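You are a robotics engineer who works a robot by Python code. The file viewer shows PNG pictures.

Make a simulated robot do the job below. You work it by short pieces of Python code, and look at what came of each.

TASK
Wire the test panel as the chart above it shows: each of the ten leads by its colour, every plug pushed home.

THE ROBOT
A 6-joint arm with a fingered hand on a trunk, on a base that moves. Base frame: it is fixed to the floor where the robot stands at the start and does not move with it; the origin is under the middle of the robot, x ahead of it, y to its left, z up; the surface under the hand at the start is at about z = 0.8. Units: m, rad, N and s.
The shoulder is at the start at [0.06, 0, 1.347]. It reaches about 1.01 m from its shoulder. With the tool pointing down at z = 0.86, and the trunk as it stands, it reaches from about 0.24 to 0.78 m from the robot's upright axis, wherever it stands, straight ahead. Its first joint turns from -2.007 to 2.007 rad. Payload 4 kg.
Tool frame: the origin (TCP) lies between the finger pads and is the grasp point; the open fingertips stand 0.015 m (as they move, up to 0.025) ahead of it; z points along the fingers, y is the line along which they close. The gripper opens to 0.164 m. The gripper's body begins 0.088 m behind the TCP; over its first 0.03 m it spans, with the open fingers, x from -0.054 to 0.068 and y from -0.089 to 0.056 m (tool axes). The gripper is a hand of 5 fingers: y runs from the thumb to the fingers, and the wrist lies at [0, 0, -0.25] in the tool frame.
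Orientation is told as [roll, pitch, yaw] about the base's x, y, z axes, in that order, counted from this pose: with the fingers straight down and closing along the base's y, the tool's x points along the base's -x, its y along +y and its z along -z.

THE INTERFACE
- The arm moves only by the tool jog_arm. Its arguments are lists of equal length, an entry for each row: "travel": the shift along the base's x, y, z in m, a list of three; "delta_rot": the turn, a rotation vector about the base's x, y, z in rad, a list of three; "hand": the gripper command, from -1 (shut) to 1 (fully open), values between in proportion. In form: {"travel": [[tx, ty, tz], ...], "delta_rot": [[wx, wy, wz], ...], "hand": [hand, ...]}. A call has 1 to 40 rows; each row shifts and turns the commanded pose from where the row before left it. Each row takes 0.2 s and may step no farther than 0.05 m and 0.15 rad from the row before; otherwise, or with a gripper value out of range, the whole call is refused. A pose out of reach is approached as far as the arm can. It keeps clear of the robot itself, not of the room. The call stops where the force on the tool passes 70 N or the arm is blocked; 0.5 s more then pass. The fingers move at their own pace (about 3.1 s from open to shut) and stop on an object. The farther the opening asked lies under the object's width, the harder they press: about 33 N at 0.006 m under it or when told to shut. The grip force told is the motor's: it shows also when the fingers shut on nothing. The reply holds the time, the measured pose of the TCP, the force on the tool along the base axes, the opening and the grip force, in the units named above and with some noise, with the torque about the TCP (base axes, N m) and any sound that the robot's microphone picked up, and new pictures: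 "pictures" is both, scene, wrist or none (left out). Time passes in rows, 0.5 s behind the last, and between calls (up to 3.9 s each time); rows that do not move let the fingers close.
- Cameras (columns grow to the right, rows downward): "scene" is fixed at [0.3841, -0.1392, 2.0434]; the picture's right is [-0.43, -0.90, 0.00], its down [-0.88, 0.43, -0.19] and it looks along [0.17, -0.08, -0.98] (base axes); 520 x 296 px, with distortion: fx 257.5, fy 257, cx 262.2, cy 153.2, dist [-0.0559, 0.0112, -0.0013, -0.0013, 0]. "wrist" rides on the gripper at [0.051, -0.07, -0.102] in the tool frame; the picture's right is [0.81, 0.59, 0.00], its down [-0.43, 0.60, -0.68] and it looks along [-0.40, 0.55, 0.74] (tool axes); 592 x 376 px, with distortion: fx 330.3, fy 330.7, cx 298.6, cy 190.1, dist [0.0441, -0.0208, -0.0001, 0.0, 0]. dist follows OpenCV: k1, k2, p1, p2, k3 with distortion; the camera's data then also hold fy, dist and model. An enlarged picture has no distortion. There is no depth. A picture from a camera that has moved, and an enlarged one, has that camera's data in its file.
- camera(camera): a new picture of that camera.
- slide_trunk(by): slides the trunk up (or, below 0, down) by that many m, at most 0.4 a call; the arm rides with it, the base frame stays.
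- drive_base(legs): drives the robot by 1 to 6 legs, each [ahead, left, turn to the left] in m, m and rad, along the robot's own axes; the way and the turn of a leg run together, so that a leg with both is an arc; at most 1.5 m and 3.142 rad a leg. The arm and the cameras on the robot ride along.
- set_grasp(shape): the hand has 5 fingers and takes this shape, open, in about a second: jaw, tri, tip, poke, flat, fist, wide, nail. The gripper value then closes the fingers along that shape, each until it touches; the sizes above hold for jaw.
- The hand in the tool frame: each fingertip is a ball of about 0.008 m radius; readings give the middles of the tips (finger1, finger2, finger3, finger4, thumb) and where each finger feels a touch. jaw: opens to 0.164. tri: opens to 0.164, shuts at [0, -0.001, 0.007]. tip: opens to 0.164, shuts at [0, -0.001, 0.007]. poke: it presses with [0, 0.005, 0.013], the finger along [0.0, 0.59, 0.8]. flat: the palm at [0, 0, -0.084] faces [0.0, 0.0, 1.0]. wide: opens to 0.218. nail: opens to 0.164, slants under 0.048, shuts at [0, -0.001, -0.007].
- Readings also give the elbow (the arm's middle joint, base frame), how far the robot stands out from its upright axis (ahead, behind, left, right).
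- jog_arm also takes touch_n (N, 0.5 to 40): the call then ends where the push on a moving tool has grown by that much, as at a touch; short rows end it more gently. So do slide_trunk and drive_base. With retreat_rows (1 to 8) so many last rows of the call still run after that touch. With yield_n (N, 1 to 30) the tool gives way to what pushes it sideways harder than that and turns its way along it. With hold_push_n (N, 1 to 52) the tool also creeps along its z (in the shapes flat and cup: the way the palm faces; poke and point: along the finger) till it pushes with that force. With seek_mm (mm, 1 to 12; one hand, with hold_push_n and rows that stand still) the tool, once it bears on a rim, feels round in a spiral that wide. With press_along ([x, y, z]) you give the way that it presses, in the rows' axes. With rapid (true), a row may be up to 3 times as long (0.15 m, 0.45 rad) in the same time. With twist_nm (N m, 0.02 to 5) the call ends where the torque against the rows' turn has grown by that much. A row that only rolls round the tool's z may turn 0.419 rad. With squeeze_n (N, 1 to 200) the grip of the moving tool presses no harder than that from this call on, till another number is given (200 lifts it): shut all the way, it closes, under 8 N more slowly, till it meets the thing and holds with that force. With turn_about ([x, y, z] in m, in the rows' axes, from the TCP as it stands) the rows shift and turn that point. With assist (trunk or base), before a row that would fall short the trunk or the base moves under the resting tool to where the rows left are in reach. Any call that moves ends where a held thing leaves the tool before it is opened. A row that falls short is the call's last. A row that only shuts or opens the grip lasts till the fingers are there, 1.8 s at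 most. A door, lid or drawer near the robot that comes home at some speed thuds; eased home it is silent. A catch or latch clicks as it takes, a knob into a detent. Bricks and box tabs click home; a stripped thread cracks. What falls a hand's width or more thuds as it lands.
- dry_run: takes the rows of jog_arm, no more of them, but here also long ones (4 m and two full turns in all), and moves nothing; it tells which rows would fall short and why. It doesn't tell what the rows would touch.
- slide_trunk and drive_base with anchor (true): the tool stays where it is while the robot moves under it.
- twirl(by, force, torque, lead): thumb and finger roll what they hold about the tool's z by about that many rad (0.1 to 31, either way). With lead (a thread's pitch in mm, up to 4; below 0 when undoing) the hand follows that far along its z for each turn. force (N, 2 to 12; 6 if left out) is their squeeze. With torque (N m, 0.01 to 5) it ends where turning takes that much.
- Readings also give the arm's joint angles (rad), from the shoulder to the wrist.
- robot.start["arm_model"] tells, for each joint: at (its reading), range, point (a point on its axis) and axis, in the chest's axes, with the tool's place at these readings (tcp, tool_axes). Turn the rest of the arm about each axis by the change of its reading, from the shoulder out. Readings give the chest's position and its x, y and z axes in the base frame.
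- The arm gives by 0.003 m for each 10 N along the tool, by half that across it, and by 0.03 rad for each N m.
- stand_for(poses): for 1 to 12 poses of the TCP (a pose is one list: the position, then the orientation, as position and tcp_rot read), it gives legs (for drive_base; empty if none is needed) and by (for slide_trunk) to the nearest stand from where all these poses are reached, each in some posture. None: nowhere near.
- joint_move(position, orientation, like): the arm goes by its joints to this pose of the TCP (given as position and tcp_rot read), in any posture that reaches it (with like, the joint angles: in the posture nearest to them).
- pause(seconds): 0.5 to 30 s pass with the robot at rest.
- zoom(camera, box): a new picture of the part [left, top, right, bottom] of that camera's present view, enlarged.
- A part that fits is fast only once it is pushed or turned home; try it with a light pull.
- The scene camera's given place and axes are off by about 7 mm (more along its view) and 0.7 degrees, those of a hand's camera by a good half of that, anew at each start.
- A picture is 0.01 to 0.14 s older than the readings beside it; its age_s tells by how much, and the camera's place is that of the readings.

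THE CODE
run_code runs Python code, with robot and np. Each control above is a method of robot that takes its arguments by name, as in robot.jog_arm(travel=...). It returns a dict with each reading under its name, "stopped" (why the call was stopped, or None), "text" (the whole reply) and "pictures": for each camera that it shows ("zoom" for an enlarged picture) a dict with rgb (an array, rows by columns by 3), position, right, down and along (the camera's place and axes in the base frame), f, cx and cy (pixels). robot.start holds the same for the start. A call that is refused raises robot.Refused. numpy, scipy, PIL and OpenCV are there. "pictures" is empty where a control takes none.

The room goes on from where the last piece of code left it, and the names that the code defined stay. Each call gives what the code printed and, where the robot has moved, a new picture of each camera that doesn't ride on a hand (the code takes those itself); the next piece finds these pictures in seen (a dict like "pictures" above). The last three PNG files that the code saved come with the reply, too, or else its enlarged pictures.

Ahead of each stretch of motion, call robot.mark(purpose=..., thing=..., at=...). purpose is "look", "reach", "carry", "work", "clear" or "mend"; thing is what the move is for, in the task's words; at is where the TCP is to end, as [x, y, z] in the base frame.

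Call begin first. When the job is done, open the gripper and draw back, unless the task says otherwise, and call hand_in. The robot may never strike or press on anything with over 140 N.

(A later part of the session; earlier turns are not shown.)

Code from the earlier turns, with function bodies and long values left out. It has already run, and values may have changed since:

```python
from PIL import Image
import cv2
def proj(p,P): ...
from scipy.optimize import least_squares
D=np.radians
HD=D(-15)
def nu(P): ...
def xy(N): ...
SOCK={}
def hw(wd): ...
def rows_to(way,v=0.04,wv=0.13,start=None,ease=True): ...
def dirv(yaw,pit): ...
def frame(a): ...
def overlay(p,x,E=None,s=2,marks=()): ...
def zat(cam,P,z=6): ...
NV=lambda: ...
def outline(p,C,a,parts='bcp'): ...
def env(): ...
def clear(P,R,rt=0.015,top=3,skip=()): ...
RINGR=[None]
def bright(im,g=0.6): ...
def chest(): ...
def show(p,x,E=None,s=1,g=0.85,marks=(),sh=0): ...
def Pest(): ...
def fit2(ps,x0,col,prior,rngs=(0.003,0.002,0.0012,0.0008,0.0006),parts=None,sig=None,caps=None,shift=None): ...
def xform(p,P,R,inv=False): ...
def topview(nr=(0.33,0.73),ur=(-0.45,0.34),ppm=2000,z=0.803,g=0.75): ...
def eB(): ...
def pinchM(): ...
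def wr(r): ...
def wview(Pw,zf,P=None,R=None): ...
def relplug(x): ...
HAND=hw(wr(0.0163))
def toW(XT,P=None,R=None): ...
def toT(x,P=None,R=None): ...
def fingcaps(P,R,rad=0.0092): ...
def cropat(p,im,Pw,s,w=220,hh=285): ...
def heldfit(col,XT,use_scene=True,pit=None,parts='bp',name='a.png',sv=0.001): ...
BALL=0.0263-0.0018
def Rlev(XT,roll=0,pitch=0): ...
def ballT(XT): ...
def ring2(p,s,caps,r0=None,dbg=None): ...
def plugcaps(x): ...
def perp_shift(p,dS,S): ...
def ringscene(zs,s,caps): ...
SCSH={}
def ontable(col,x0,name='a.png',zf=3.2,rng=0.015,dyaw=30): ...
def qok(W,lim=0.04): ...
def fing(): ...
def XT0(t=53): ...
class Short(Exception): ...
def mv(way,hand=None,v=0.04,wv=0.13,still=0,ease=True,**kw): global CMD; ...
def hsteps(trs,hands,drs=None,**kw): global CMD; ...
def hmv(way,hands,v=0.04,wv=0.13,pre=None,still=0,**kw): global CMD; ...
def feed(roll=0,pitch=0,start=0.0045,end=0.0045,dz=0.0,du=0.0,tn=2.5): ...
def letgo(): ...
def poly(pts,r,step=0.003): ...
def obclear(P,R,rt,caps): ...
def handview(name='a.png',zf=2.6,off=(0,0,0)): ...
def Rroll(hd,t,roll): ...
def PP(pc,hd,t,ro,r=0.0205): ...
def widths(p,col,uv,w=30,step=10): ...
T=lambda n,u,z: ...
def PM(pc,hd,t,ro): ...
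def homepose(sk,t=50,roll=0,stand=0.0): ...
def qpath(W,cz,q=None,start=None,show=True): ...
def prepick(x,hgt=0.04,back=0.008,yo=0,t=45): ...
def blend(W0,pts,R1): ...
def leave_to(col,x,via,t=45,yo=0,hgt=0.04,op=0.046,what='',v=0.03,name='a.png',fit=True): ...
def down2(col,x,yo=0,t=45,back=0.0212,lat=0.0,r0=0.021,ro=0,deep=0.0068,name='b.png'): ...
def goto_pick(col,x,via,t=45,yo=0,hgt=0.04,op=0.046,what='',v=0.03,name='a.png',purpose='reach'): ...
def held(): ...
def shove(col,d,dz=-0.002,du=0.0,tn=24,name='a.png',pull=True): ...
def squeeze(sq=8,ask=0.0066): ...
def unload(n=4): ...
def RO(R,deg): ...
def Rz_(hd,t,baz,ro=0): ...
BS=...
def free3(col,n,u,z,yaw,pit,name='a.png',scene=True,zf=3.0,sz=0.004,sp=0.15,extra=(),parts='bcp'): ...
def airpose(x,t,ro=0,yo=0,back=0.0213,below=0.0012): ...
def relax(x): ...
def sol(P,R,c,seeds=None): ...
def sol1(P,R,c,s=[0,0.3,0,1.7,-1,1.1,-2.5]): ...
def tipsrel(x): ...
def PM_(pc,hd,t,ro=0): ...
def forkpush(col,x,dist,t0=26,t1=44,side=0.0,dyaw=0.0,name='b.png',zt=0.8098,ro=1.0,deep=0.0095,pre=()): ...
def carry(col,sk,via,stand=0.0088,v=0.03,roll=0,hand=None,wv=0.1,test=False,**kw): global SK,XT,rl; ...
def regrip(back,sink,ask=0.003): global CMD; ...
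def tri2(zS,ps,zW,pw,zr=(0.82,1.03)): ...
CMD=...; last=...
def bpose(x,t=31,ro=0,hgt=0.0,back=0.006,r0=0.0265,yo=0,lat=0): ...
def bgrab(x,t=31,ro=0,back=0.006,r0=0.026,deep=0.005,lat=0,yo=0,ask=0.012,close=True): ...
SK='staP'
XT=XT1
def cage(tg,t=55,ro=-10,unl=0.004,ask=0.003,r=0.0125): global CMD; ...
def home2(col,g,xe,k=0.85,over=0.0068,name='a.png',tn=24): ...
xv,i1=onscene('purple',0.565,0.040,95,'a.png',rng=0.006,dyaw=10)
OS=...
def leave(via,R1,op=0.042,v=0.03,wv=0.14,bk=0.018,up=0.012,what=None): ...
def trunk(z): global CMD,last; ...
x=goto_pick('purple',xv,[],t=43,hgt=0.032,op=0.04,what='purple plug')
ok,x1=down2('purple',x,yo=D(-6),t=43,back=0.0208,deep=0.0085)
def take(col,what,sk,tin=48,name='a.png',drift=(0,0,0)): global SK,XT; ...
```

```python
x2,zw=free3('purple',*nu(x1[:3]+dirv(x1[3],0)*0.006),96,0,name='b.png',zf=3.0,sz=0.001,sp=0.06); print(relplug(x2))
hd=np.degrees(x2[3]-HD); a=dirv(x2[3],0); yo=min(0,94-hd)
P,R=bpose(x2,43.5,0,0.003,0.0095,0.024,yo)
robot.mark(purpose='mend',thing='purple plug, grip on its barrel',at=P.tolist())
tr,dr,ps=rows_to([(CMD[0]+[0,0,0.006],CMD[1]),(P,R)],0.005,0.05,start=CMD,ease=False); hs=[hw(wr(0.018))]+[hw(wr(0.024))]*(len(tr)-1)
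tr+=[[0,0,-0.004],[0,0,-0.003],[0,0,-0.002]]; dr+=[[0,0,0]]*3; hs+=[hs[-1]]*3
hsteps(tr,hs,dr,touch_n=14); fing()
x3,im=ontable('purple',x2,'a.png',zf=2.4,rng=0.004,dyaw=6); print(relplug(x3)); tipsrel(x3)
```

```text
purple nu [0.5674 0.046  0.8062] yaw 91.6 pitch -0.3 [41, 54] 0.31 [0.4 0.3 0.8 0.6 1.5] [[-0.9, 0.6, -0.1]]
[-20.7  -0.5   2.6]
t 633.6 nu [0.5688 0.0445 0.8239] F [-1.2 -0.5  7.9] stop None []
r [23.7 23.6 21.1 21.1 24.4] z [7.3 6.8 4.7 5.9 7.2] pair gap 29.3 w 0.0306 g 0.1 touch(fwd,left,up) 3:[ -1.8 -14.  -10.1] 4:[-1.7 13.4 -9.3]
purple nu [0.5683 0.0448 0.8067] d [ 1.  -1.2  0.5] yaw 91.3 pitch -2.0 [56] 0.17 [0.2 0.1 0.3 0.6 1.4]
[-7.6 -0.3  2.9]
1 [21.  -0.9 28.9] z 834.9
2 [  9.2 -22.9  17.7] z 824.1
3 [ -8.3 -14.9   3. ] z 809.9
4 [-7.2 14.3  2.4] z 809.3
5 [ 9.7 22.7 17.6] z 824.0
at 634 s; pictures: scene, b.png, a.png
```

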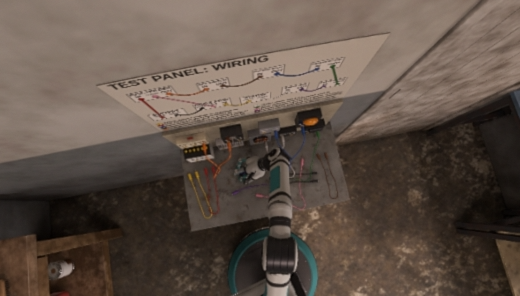

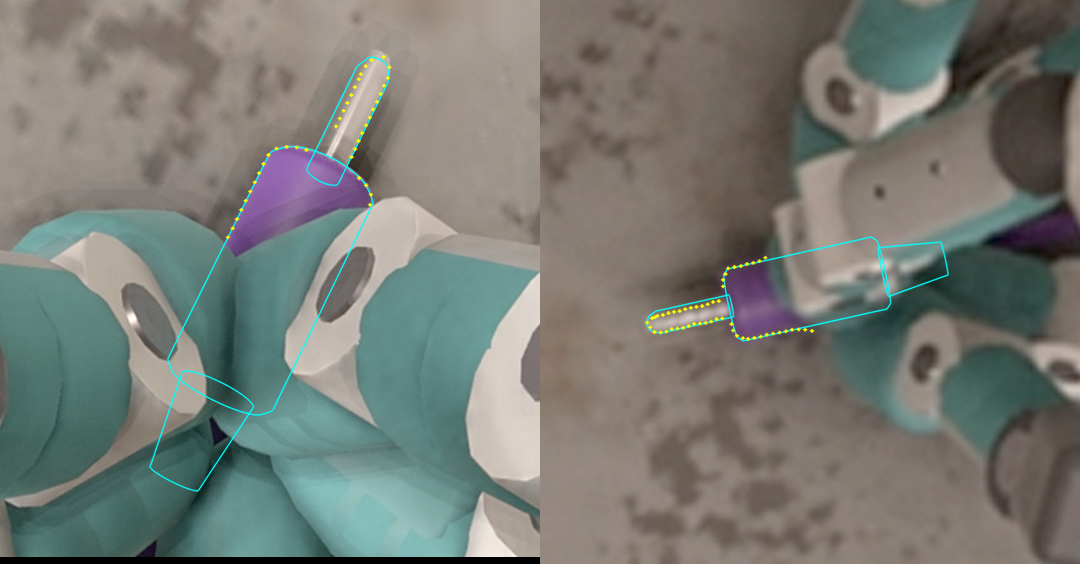

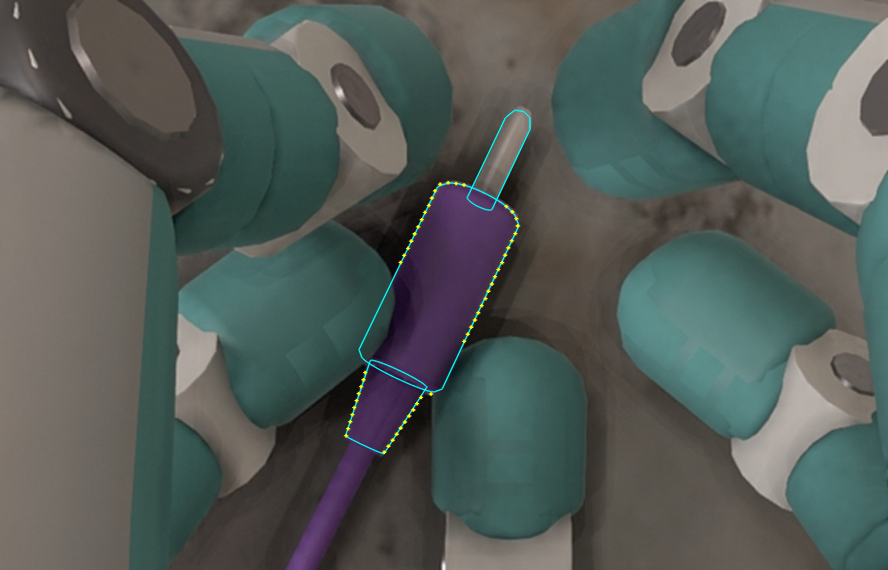

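```python
a=dirv(x3[3],0)
hsteps([-a*0.0035+[0,0,-0.0005],[0,0,-0.0015],[0,0,-0.0005]],[HAND,hw(0.009),hw(0.009)],squeeze_n=8); fing()
if held():
    robot.mark(purpose='carry',thing='purple plug to spark unit OUT',at=(SOCK[SK]-NV()*0.05).tolist())
    d=xy([-0.006,0,0]); hsteps([[0,0,0.002],[0,0,0.003],d*0.3+[0,0,0.004],d*0.4+[0,0,0.005],d*0.3+[0,0,0.003]],[HAND]*5); fing(); held()
handview('a.png',2.6,off=a*0.01)
```

```text
t 634.7 nu [0.5684 0.0417 0.8192] F [ 0.4 -1.8  2. ] stop None []
r [11.4 11.3 14.7 15.5 12.3] z [6.  4.2 6.4 5.4 6.6] pair gap 22.4 w 0.0138 g 7.5 touch(fwd,left,up) 3:[ 1.2 -7.7 -0.9] 4:[ 0.4  6.3 -0.6]
t 636.3 nu [0.5622 0.0426 0.8351] F [-0.4  1.  -0.6] stop None []
r [10.5  9.3 14.4 14.3 10.7] z [4.  4.8 5.2 4.8 4.1] pair gap 21.6 w 0.0143 g 8.0 touch(fwd,left,up) 3:[ 2.6 -6.4  0.3] 4:[2.3 7.5 1.1]
at 636 s; pictures: scene, a.png
```

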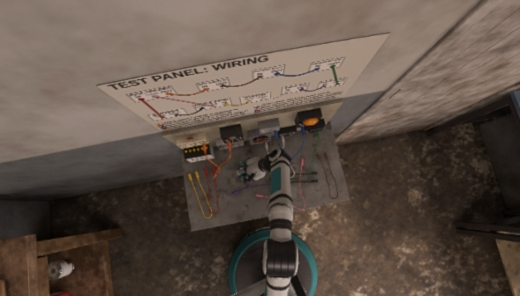

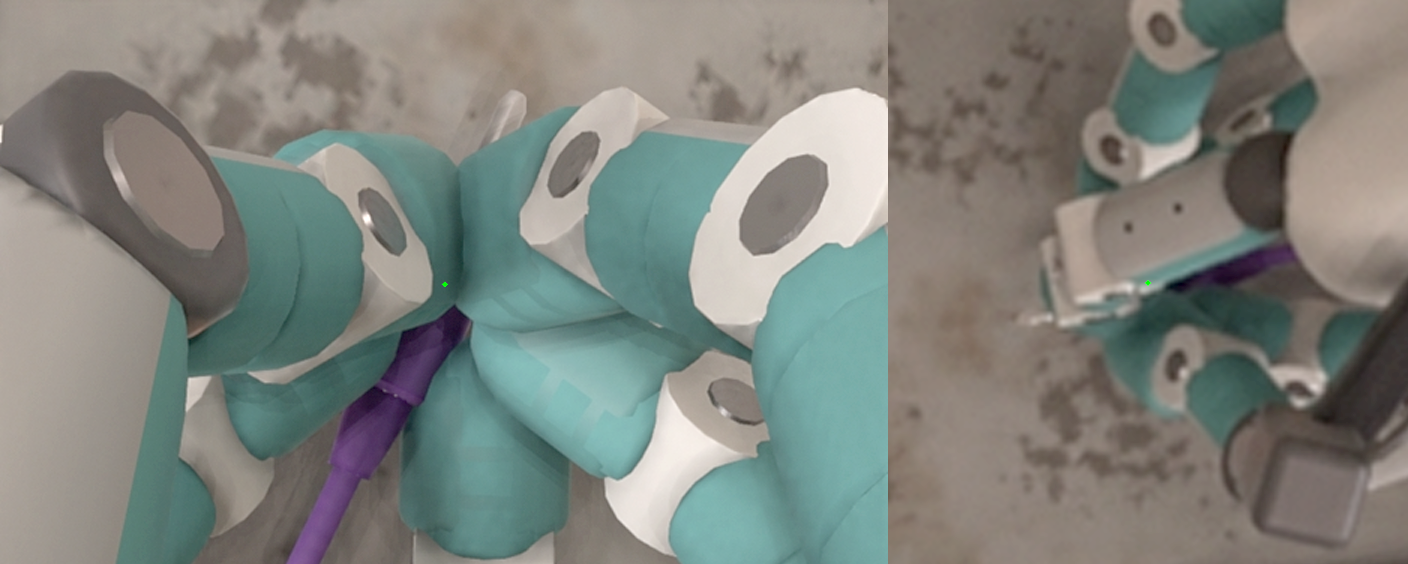

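```python
print(BALL)
def XB0(t=46,bk=0.008):
    a=-eB()*np.cos(D(t))+np.array([0,0,np.sin(D(t))]); return np.r_[pinchM()+a*bk,a]
x0=toW(XB0()); a0=dirv(*x0[3:5]); Pm=CMD[0]+CMD[1]@pinchM(); z=wview(x0[:3]+a0*0.003,3.0); zs=zat('scene',x0[:3]+a0*0.015,6)
def prior(y):
    a=dirv(*y[3:5]); e1,e2=frame(a); d=Pm-y[:3]; return np.array([d@e1/0.0006,d@e2/0.001,(d@a+0.008)/0.003,(y[3]-x0[3])/0.1,(y[4]-x0[4])/0.15])
x,E,q=fit2([z],x0,'purple',prior,rngs=(0.002,0.0015,0.0009,0.0007),parts=['cp'],sig=[0.00015],caps=[()])
a=dirv(*x[3:5]); print(np.degrees([x[3]-HD,x[4]]),(Pm-x[:3])@np.c_[a,frame(a)[0],frame(a)[1]]*1000,q)
Image.fromarray(np.hstack([cropat(z,show(z,x,E[0],2,0.85),x[:3],2,260,370),cropat(zs,show(zs,x,None,7,0.85),x[:3]+a*0.015,7,260,370)])).save('a.png')
```

```text
0.0245
[89.5388  2.2073] [-9.5497 -0.076   0.1463] {'n': [12], 'med': 0.39, 'sd': array([0.6, 0.7, 1.3, 2.5, 6.5]), 'sh': array([-0.,  0., -0.])}
at 636 s; pictures: a.png
```

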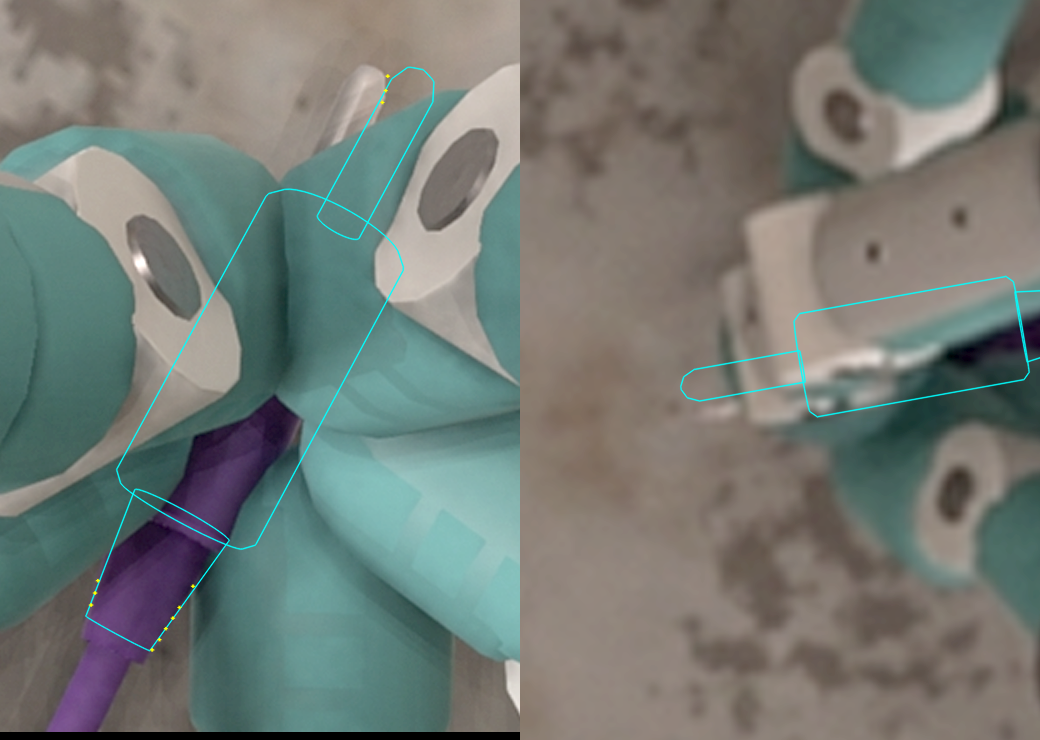

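```python
def crop2(p,c,sc,hw_,hh,g=0.85):
    M=np.float32([[sc,0,hw_-c[0]*sc],[0,sc,hh-c[1]*sc]]); return bright(cv2.warpAffine(p['rgb'],M,(2*hw_,2*hh),flags=cv2.INTER_CUBIC),g).copy()
KV={}
def kview(XT,anchor=False,name='a.png',col='purple'):
    global CMD
    x0=toW(XT); a0=dirv(*x0[3:5]); c=x0[:3]+a0*(0.012 if anchor else 0.003); z=wview(c,2.7); dS=np.zeros(3); o=None; cc=0; ds=np.zeros(3); r=perp_shift(z,dS,x0[:3]+a0*0.02)[1]
    if anchor:
        z4=wview(SOCK[SK]-NV()*0.006,4.0); o=ring2(z4,SK,fingcaps(*CMD)+plugcaps(x0))
        if o and o[1]>=14: dS,r=perp_shift(z4,o[0]-SOCK[SK],SOCK[SK]); CMD=(CMD[0]-dS,CMD[1]); z=xform(z,-dS,np.eye(3)); z4=xform(z4,-dS,np.eye(3)); x0=toW(XT)
    else: z4=wview(x0[:3]+a0*0.025,4.0)
    B=x0[:3]+a0*0.026; zs=zat('scene',B,6)
    if anchor:
        ds,cc=ringscene(zs,SK,fingcaps(*CMD))
        if cc>0.75: SCSH[SK]=ds
        else: ds=SCSH.get(SK,np.zeros(3))
        zs=xform(zs,-ds,np.eye(3))
    V=[(z4,proj(z4,B)[0],2.4),(z,proj(z,x0[:3]-a0*0.018)[0],2.6),(zs,proj(zs,B)[0],10)]
    KV.update(V=V,x0=x0,r=r,cc=cc if anchor else 0,Pm=CMD[0]+CMD[1]@pinchM()); print('ring',np.round(nu(dS)*1000,1),o and o[1],'scene',np.round(nu(ds)*1000,1),round(cc,2)); kshow(None,name,anchor)
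def kshow(x,name='a.png',ring=True,sh=np.zeros(3)):
    ims=[]
    for i,(p,c,sc) in enumerate(KV['V']):
        im=crop2(p,c,sc,250,250); T=lambda uv:np.round(((uv-c)*sc+250)*8).astype(np.int32)
        if x is not None:
            for H in outline(p,x[:3]+(sh if i==2 else 0),dirv(*x[3:5])): cv2.polylines(im,[T(H.points[H.vertices])],True,(0,255,255),1,cv2.LINE_AA,3)
        if ring and i!=1:
            t=np.linspace(0,6.283,40); cv2.polylines(im,[T(proj(p,SOCK[SK]+RINGR*(np.cos(t)[:,None]*xy([0,1,0])+np.sin(t)[:,None]*np.array([0,0,1]))))],True,(0,255,0),1,cv2.LINE_AA,3)
        im[:,-1]=0; ims.append(im)
    Image.fromarray(np.hstack(ims)).save(name)
def kfit(tw,ew,ts,bk=0.009,name='a.png',ring=True):
    V=KV['V']; x0=KV['x0']; Pm=KV['Pm']; U=lambda i,q:(np.array(q,float)-[500*i+250,250])/V[i][2]+V[i][1]
    def res(i,P,q,sg): p=V[i][0]; return (proj(p,P)[0]-U(i,q))/(p['f']/((P-p['position'])@p['along']))/sg
    ssh=0.0002 if KV['cc']>0.75 else 0.001
    def f(y):
        a=dirv(*y[3:5]); e1,e2=frame(a); B=y[:3]+a*BALL; hs=KV['r']*y[8]; d=Pm+hs-y[:3]; out=[res(0,B,tw,0.00015)]
        if ew is not None: out.append(res(1,y[:3]-a*0.0225,ew,0.0003))
        if ts is not None: out.append(res(2,B+y[5:8],ts,0.0003))
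        return np.concatenate(out+[[(d@e1)/0.0007,(d@e2)/0.001,(d@a+bk)/0.003,y[8]/0.0008],y[5:8]/ssh])
    r=least_squares(f,np.r_[x0,0,0,0,0],x_scale=[1e-3]*3+[0.03]*2+[1e-3]*4); y=r.x; x=y[:5]; a=dirv(*x[3:5]); e1,e2=frame(a); d=Pm-x[:3]; XT=toT(x)
    print('ball rel',np.round(nu(x[:3]+a*BALL-SOCK[SK])*1000,1),'yaw',round(np.degrees(x[3]-HD),1),'pitch',round(np.degrees(x[4]),1),'pinch',np.round(np.array([d@a,d@e1,d@e2])*1000,1),'t_in',round(np.degrees(np.arcsin(XT[5])),1),'res',np.round(r.fun,1)); kshow(x,name,ring,y[5:8]); return XT
print(RINGR); kview(XB0(46,0.009))
```

```text
[0.008]
ring [0. 0. 0.] None scene [0. 0. 0.] 0
at 636 s; pictures: a.png
```

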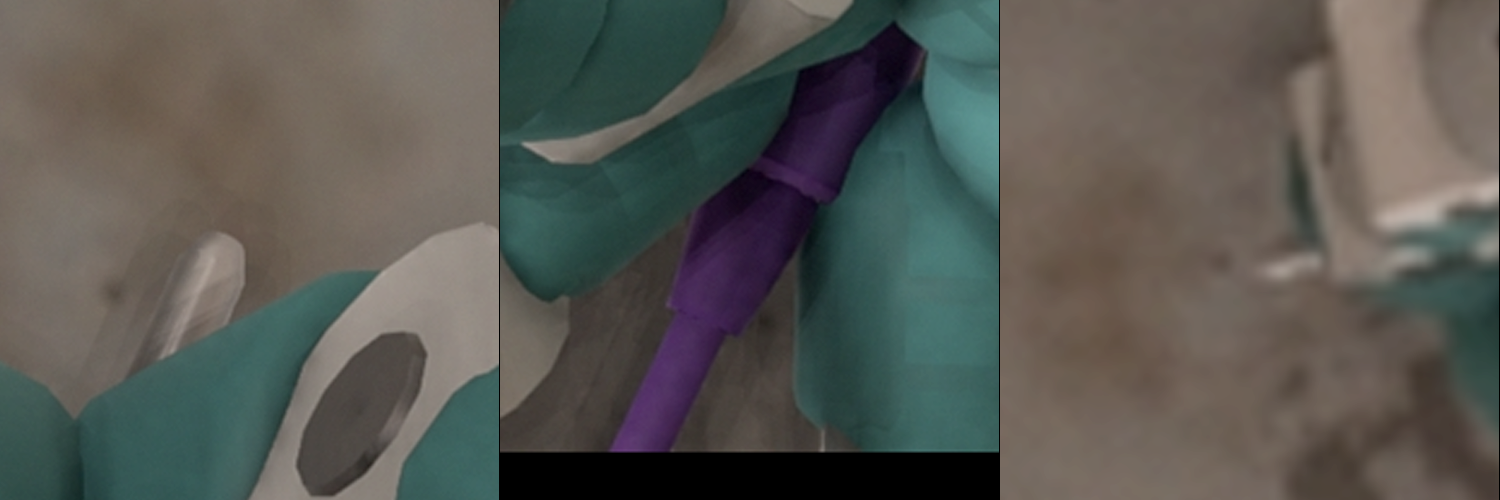

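```python
RINGR_=RINGR; 
def kshow(x,name='a.png',ring=True,sh=np.zeros(3)):
    ims=[]
    for i,(p,c,sc) in enumerate(KV['V']):
        im=crop2(p,c,sc,250,250); T=lambda uv:np.round(((uv-c)*sc+250)*8).astype(np.int32)
        if x is not None:
            for H in outline(p,x[:3]+(sh if i==2 else 0),dirv(*x[3:5])): cv2.polylines(im,[T(H.points[H.vertices])],True,(0,255,255),1,cv2.LINE_AA,3)
        if ring and i!=1:
            t=np.linspace(0,6.283,40); cv2.polylines(im,[T(proj(p,SOCK[SK]+0.008*(np.cos(t)[:,None]*xy([0,1,0])+np.sin(t)[:,None]*np.array([0,0,1]))))],True,(0,255,0),1,cv2.LINE_AA,3)
        im[:,-1]=0; ims.append(im)
    Image.fromarray(np.hstack(ims)).save(name)
XT=kfit((208,268),(704,318),(1278,270),ring=False)
via=[[0.525,0.015,0.86],[0.47,-0.07,0.875],[0.46,-0.19,0.885],[0.52,-0.27,0.885],[0.59,-0.245,0.878]]
W=carry('purple','spaO',via,0.012,roll=D(48),test=True); print([obclear(P,R,0.012,BS) for P,R in rows_to(W,0.04,0.3,start=CMD)[2]])
```

```text
ball rel [-133.1  293.   -42.3] yaw 93.1 pitch -1.0 pinch [-8.4 -0.8  0.6] t_in 44.4 res [ 0.  -0.   0.3  0.1  0.  -0.1 -1.1  0.6  0.2 -0.  -0.3  0.3 -0. ]
clear (10.8, 'cyl', 'f1.2') home [(3.5, 'cyl', 'f1.2'), (4.4, 'spa', 'f1.0')]
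    [ 0.59  0.65  0.    1.7   0.86  1.22 -0.35] min|q6| 1.22
    [ 0.82  0.57  0.    1.86  0.93  1.28 -0.26] min|q6| 1.23
    [ 1.06  0.65  0.    1.76  0.98  1.37 -0.  ] min|q6| 1.29
    [1.1  0.79 0.   1.52 1.09 1.35 0.35] min|q6| 1.35
    [0.99 0.8  0.   1.53 1.25 1.17 0.57] min|q6| 1.17
    [0.92 0.81 0.   1.52 1.34 1.04 0.71] min|q6| 1.04
    [0.9  0.84 0.   1.46 1.33 1.04 0.75] min|q6| 1.04
    [0.87 0.9  0.   1.34 1.31 1.03 0.82] min|q6| 1.03
[(-1.9, 'wrist'), (29.0, 'wrist'), (25.6, 'palm'), (28.8, 'f3.2'), (24.6, 'f2.2'), (21.6, 'f2.1'), (33.1, 'f2.0'), (47.9, 'f1.0'), (53.0, 'f1.0'), (69.5, 'f5.0'), (64.4, 'f5.1'), (40.1, 'f5.2'), (27.8, 'f5.2'), (24.5, 'f5.2'), (22.8, 'cam')]
at 636 s; pictures: a.png
```

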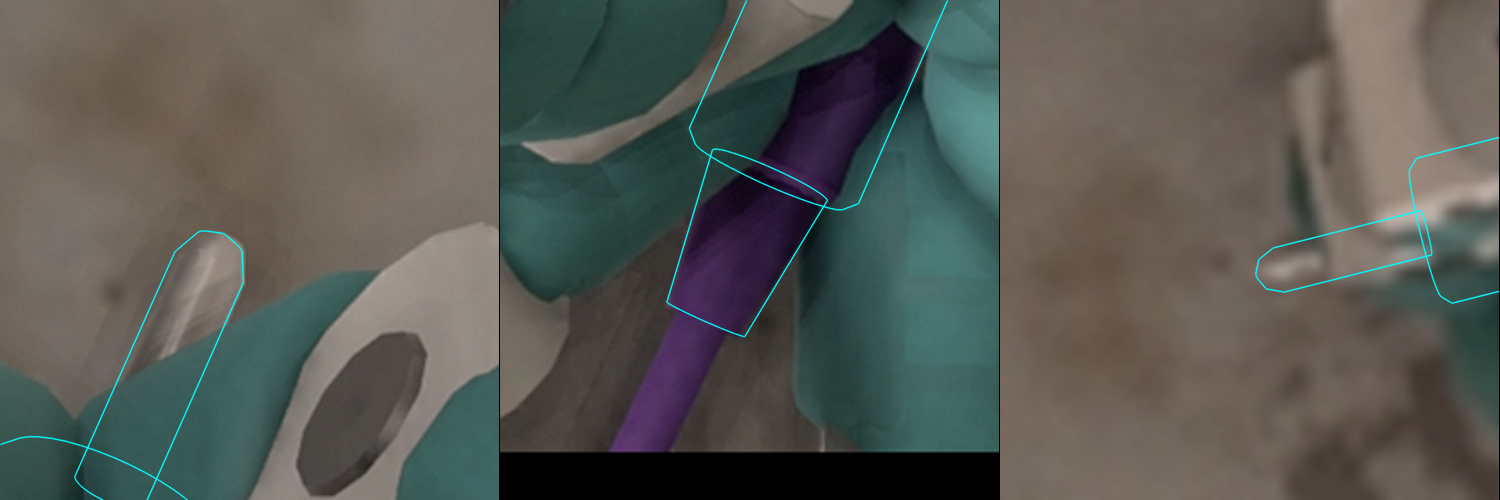

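```python
def route(way,sk,roll,stand=0.012,v=0.028,wv=0.11,go=True,lead=0.018,**kw):
    """way: (pinch n,u,z), heading, tilt, roll; ends with the pin's ball 'stand' before the socket"""
    global SK
    SK=sk; Ri=Rlev(XT,D(roll)); tg=SOCK[SK]-NV()*stand-Ri@ballT(XT); W=[PM_(*w) for w in way]+[(tg-NV()*lead,Ri),(tg,Ri)]; ps=rows_to(W,0.015,0.1,start=CMD)[2]
    print('clear',min(clear(P,R,0.012,1)[0] for P,R in ps[2:]),'blue',min(obclear(P,R,0.012,BS) for P,R in ps[3:]),'orange',min(obclear(P,R,0.012,OS) for P,R in ps),'in',clear(tg+NV()*(stand+0.0045),Ri,0.012,2))
    if not qok(W+[(tg+NV()*0.03,Ri)]) or not go: qpath(W,chest()[2]); return False
    mv(W,v=v,wv=wv,**kw); fing(); return not last['stopped'] and held()
way=[([0.535,0.005,0.875],70,44,0),([0.49,-0.07,0.925],35,44,10),([0.475,-0.17,0.93],8,44,25),([0.52,-0.25,0.895],-3,44,40),([0.585,-0.238,0.87],0,44,45)]
if route(way,'spaO',45,0.011): kview(XT,True)
```

```text
clear (11.7, 'cyl', 'f1.2') blue (15.8, 'cam') orange (76.7, 'f1.2') in [(2.3, 'spa', 'f1.0'), (3.1, 'cyl', 'f1.2')]
t 641.7 nu [ 0.6518 -0.2301  0.8739] err [-0.5 -1.1  0.6] F [ 0.6  0.4 -0.5] stop None []
r [ 9.9  9.3 14.4 14.3 10.7] z [4.2 4.8 5.2 4.8 4.1] pair gap 21.6 w 0.0143 g 7.9 touch(fwd,left,up) 3:[ 2.6 -7.   0.8] 4:[2.7 8.2 1.3]
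ring [-0.2  0.1 -0.1] 96 scene [ 0.   0.5 -0.1] 0.93
at 642 s; pictures: scene, a.png
```

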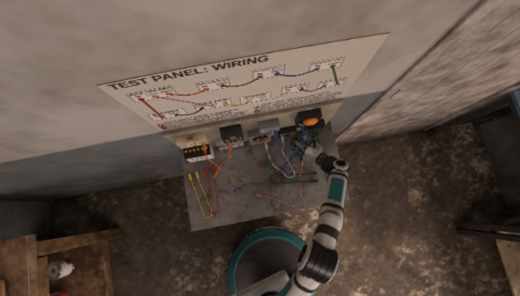

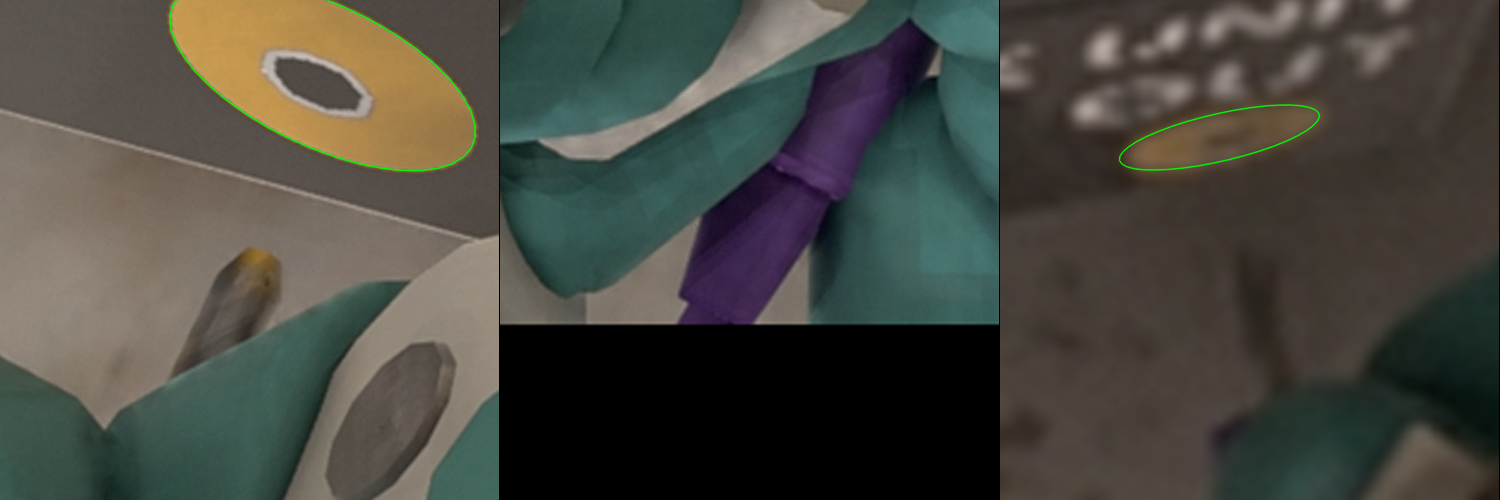

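```python
def crop2(p,c,sc,hw_,hh,g=0.85):
    M=np.float32([[sc,0,hw_-c[0]*sc],[0,sc,hh-c[1]*sc]]); im=cv2.warpAffine(p['rgb'],M,(2*hw_,2*hh),flags=cv2.INTER_CUBIC).astype(np.float32)
    m=im[hh-110:hh+110,hw_-110:hw_+110].mean(2); m=m[m>3]; lo,hi=np.percentile(m,1)*0.6,np.percentile(m,99.5)*1.15
    return (np.clip((im-lo)/(hi-lo),0,1)**g*255).astype(np.uint8).copy()
kshow(None,'b.png'); XT=kfit((246,283),(718,312),(1256,267))
```

```text
ball rel [-10.9  -0.7  -0.2] yaw 0.0 pitch -1.6 pinch [-8.5 -0.8 -0.5] t_in 45.6 res [ 0.  -0.   0.4 -0.   0.1  0.2 -1.1 -0.6  0.2  0.   0.2  0.   0. ]
at 642 s; pictures: b.png, a.png
```

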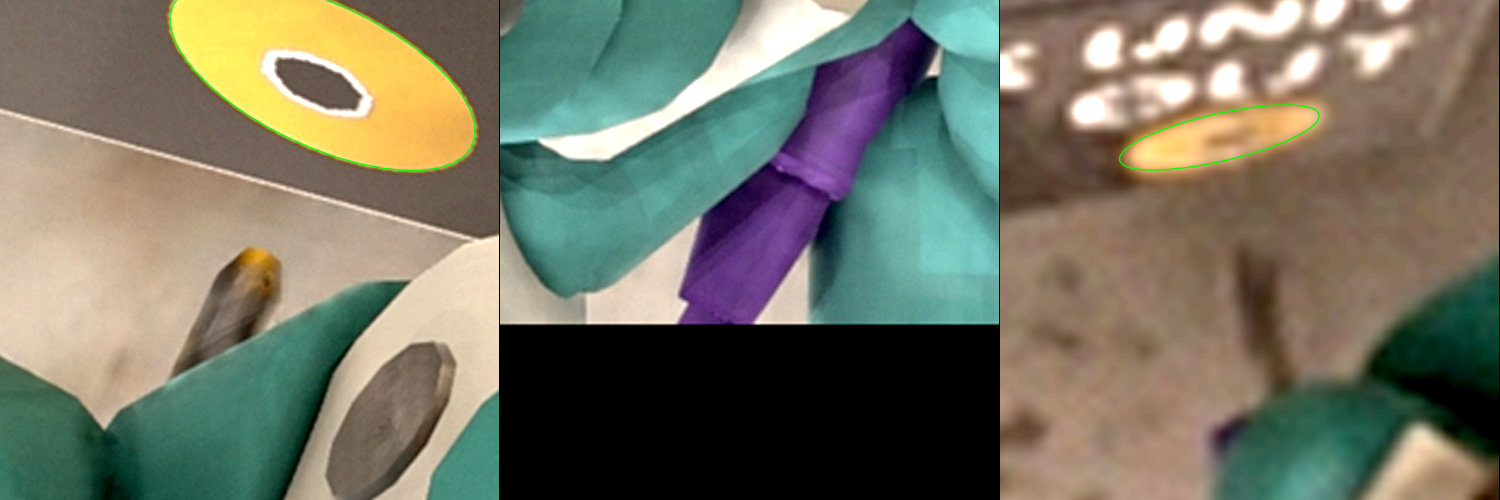

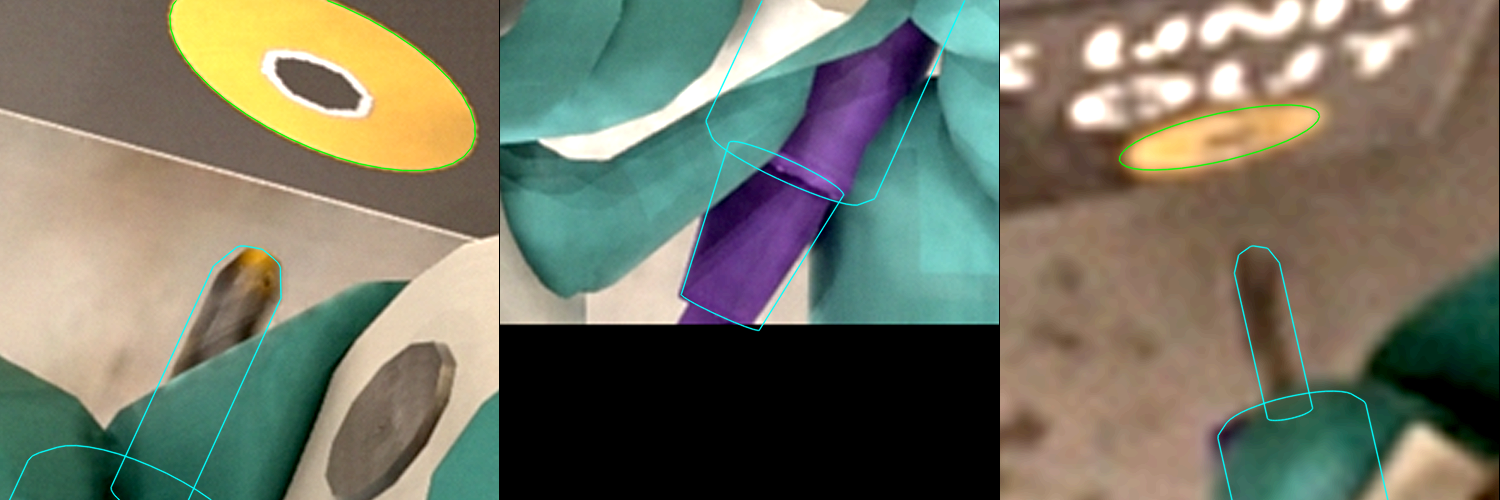

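```python
robot.mark(purpose='work',thing='purple plug into spark unit OUT',at=(CMD[0]+NV()*0.02).tolist())
feed(D(45),0,start=0.004,end=0.0052,du=-0.0002,tn=4.5); kview(XT,True,'b.png'); kshow(toW(XT))
```

```text
t 643.4 nu [ 0.6615 -0.2299  0.8734] F [-0.1 -0.  -0.1] stop stopped in row 6: the force on the tool changed by as much a []
r [ 9.9  9.2 13.7 13.4 10.1] z [4.2 4.1 4.1 4.8 5.4] pair gap 21.1 w 0.0135 g 7.7 touch(fwd,left,up) 
ball [-1.5 -1.   0.6]
ring [ 0.3 -0.2  0.1] 59 scene [ 0.   0.4 -0.1] 0.79
at 643 s; pictures: scene, b.png, a.png
```

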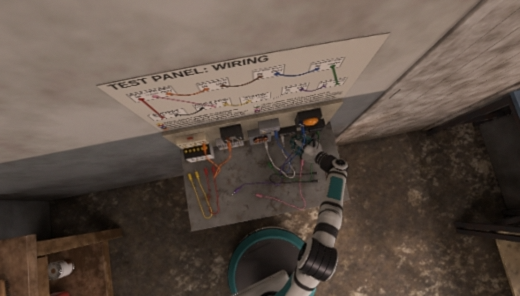

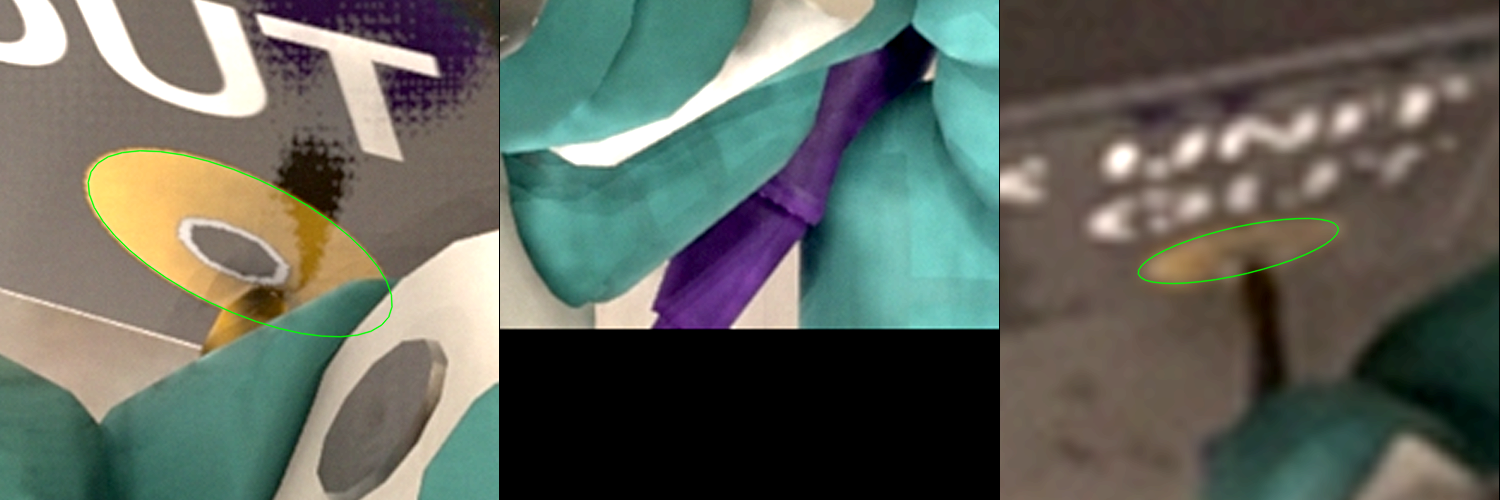

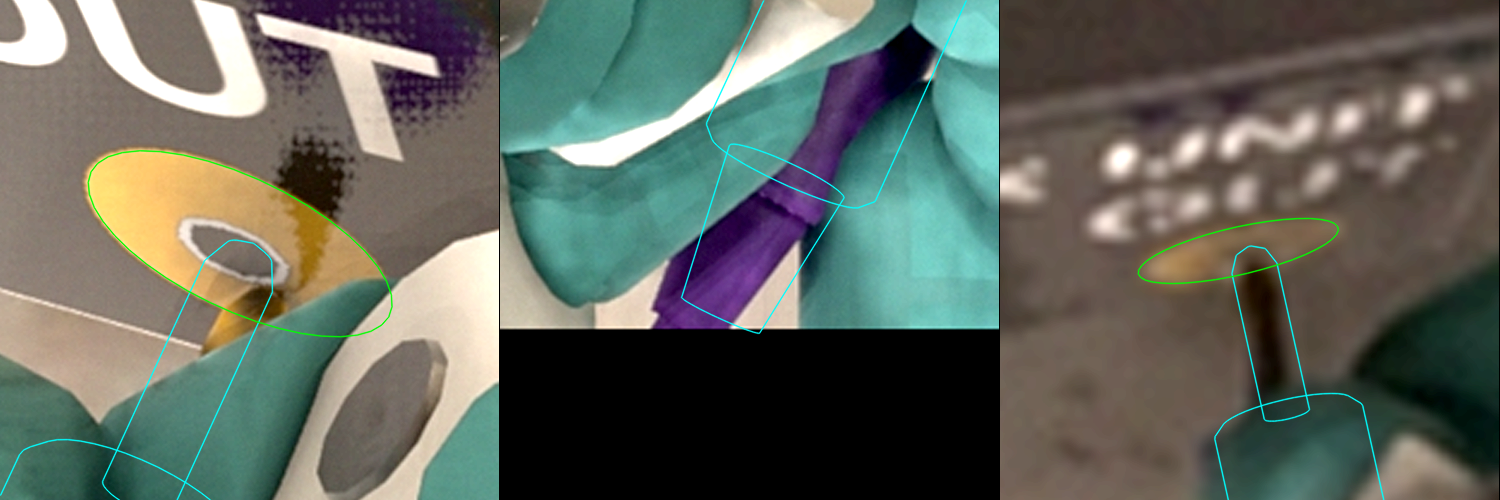

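```python
robot.mark(purpose='mend',thing='purple plug into spark unit OUT',at=(CMD[0]-NV()*0.003).tolist())
mv([(CMD[0]-NV()*0.003,CMD[1])],v=0.002,ease=False); fing(); held()
XT=kfit((250,318),(690,327),(1256,275),name='b.png')
kview(XT,True,'b.png'); kshow(toW(XT))
```

```text
t 644.3 nu [ 0.6573 -0.2295  0.8728] err [-1.   0.2 -0.5] F [-0.7  0.6  0.2] stop None []
r [13.3 12.2 15.1 15.5 13.5] z [7.6 6.8 7.8 8.1 7. ] pair gap 20.7 w 0.0082 g 0.0 touch(fwd,left,up) 3:[ 1.5 -5.5 -2.2] 4:[ 0.4  5.6 -1. ]
ball rel [-2.8 -1.6 -1.1] yaw -1.9 pitch -3.1 pinch [-7.2 -1.6  0.3] t_in 46.3 res [-0.3 -0.3  1.3 -1.4  1.3  1.8 -2.  -0.2  0.7  0.7  1.5  0.3  0.2]
ring [-0.1 -0.5 -0.3] 61 scene [0.3 0.3 0. ] 0.91
at 644 s; pictures: scene, b.png, a.png
```

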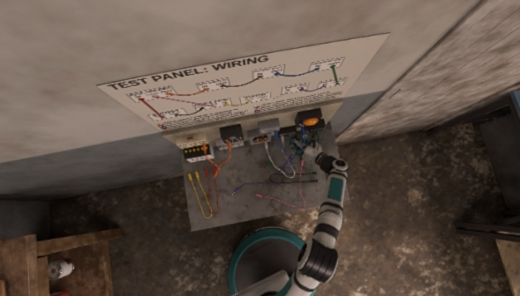

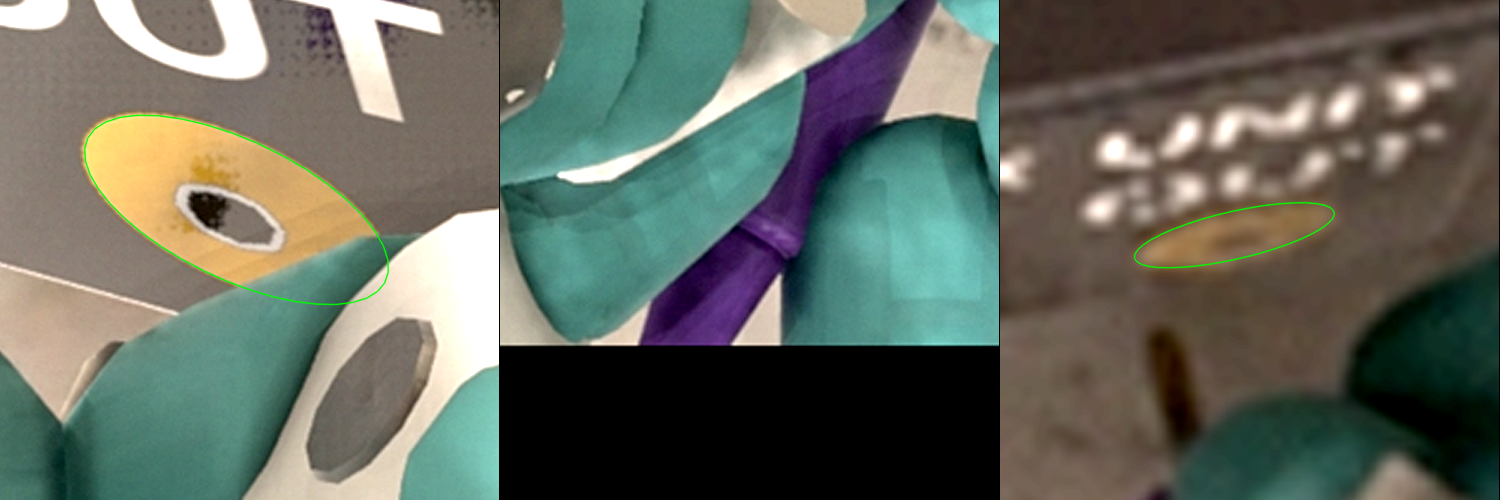

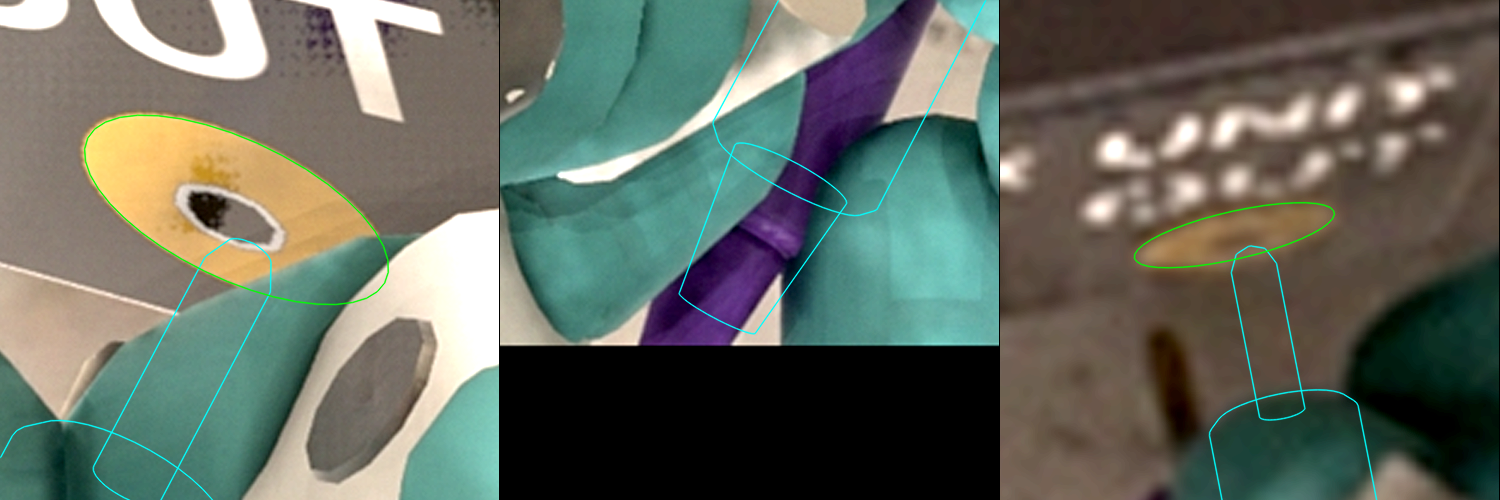

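```python
hsteps([-NV()*0.0005]*2,[hw(0.003)]*2,squeeze_n=8); fing(); held()
XT=XB0(56,0.006); kview(XT,True,'b.png'); kshow(toW(XT))
```

```text
t 645.3 nu [ 0.6573 -0.2298  0.8731] F [-0.8  0.1  0.7] stop None []
r [ 9.6  7.9 11.6  9.2  8. ] z [9.1 8.3 7.1 9.2 7.6] pair gap 11.2 w 0.0 g 8.3 touch(fwd,left,up) 
NO HOLD
ring [ 0.2 -0.3 -0. ] 96 scene [ 0.   0.4 -0.1] 0.92
at 645 s; pictures: scene, b.png, a.png
```

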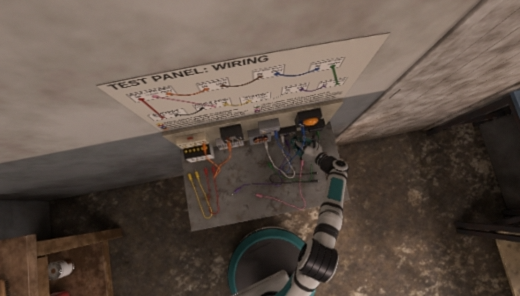

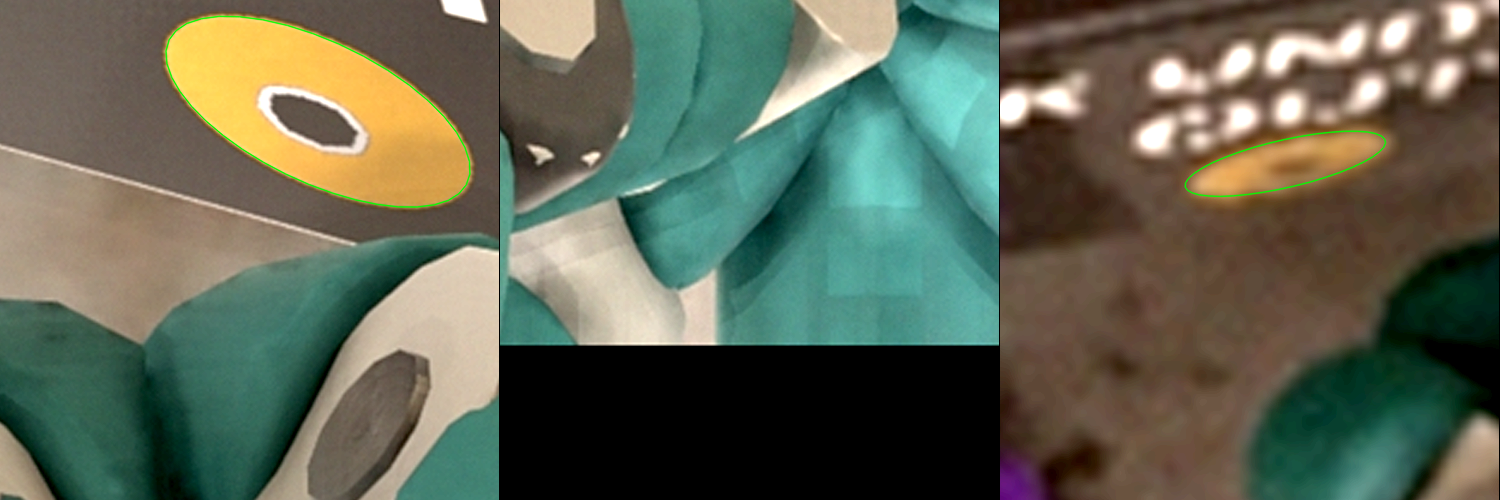

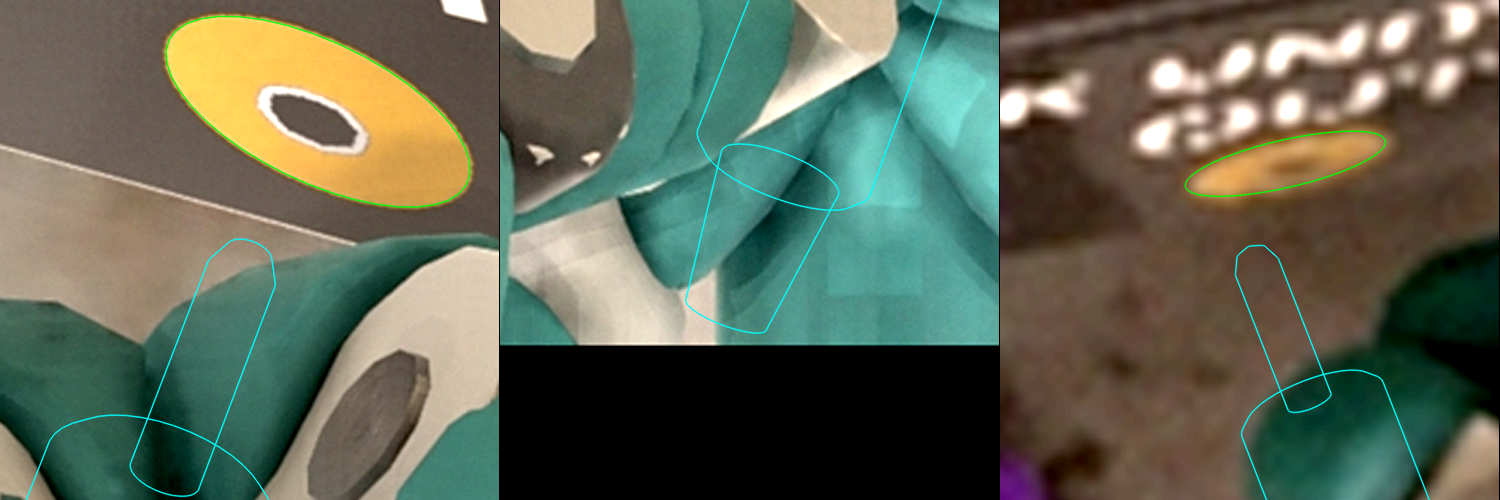

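```python
print(last['text'][-300:])
Image.fromarray(topview((0.42,0.72),(-0.38,0.0),3600)).save('t.png')
Image.fromarray(bright(overlay(wview(xy([0.62,-0.19,0.81]),1.0),None,None,2),0.8)).save('a.png')
```

```text
allow a turn about the tool's z of: [2.269, -3.665]
trunk travel left (down, up): [-0.558, 0.432]
robot x, y, heading: [-0.0741, 0.016, -0.0]
stands out: [0.673, 0.336, 0.308, 0.539]
chest position: [-0.0687, 0.0167, 1.0297]
chest axes: [[1.0, 0.0, -0.0013], [0.0, 1.0, 0.001], [0.0013, -0.001, 1.0]]
at 645 s; pictures: t.png, a.png
```

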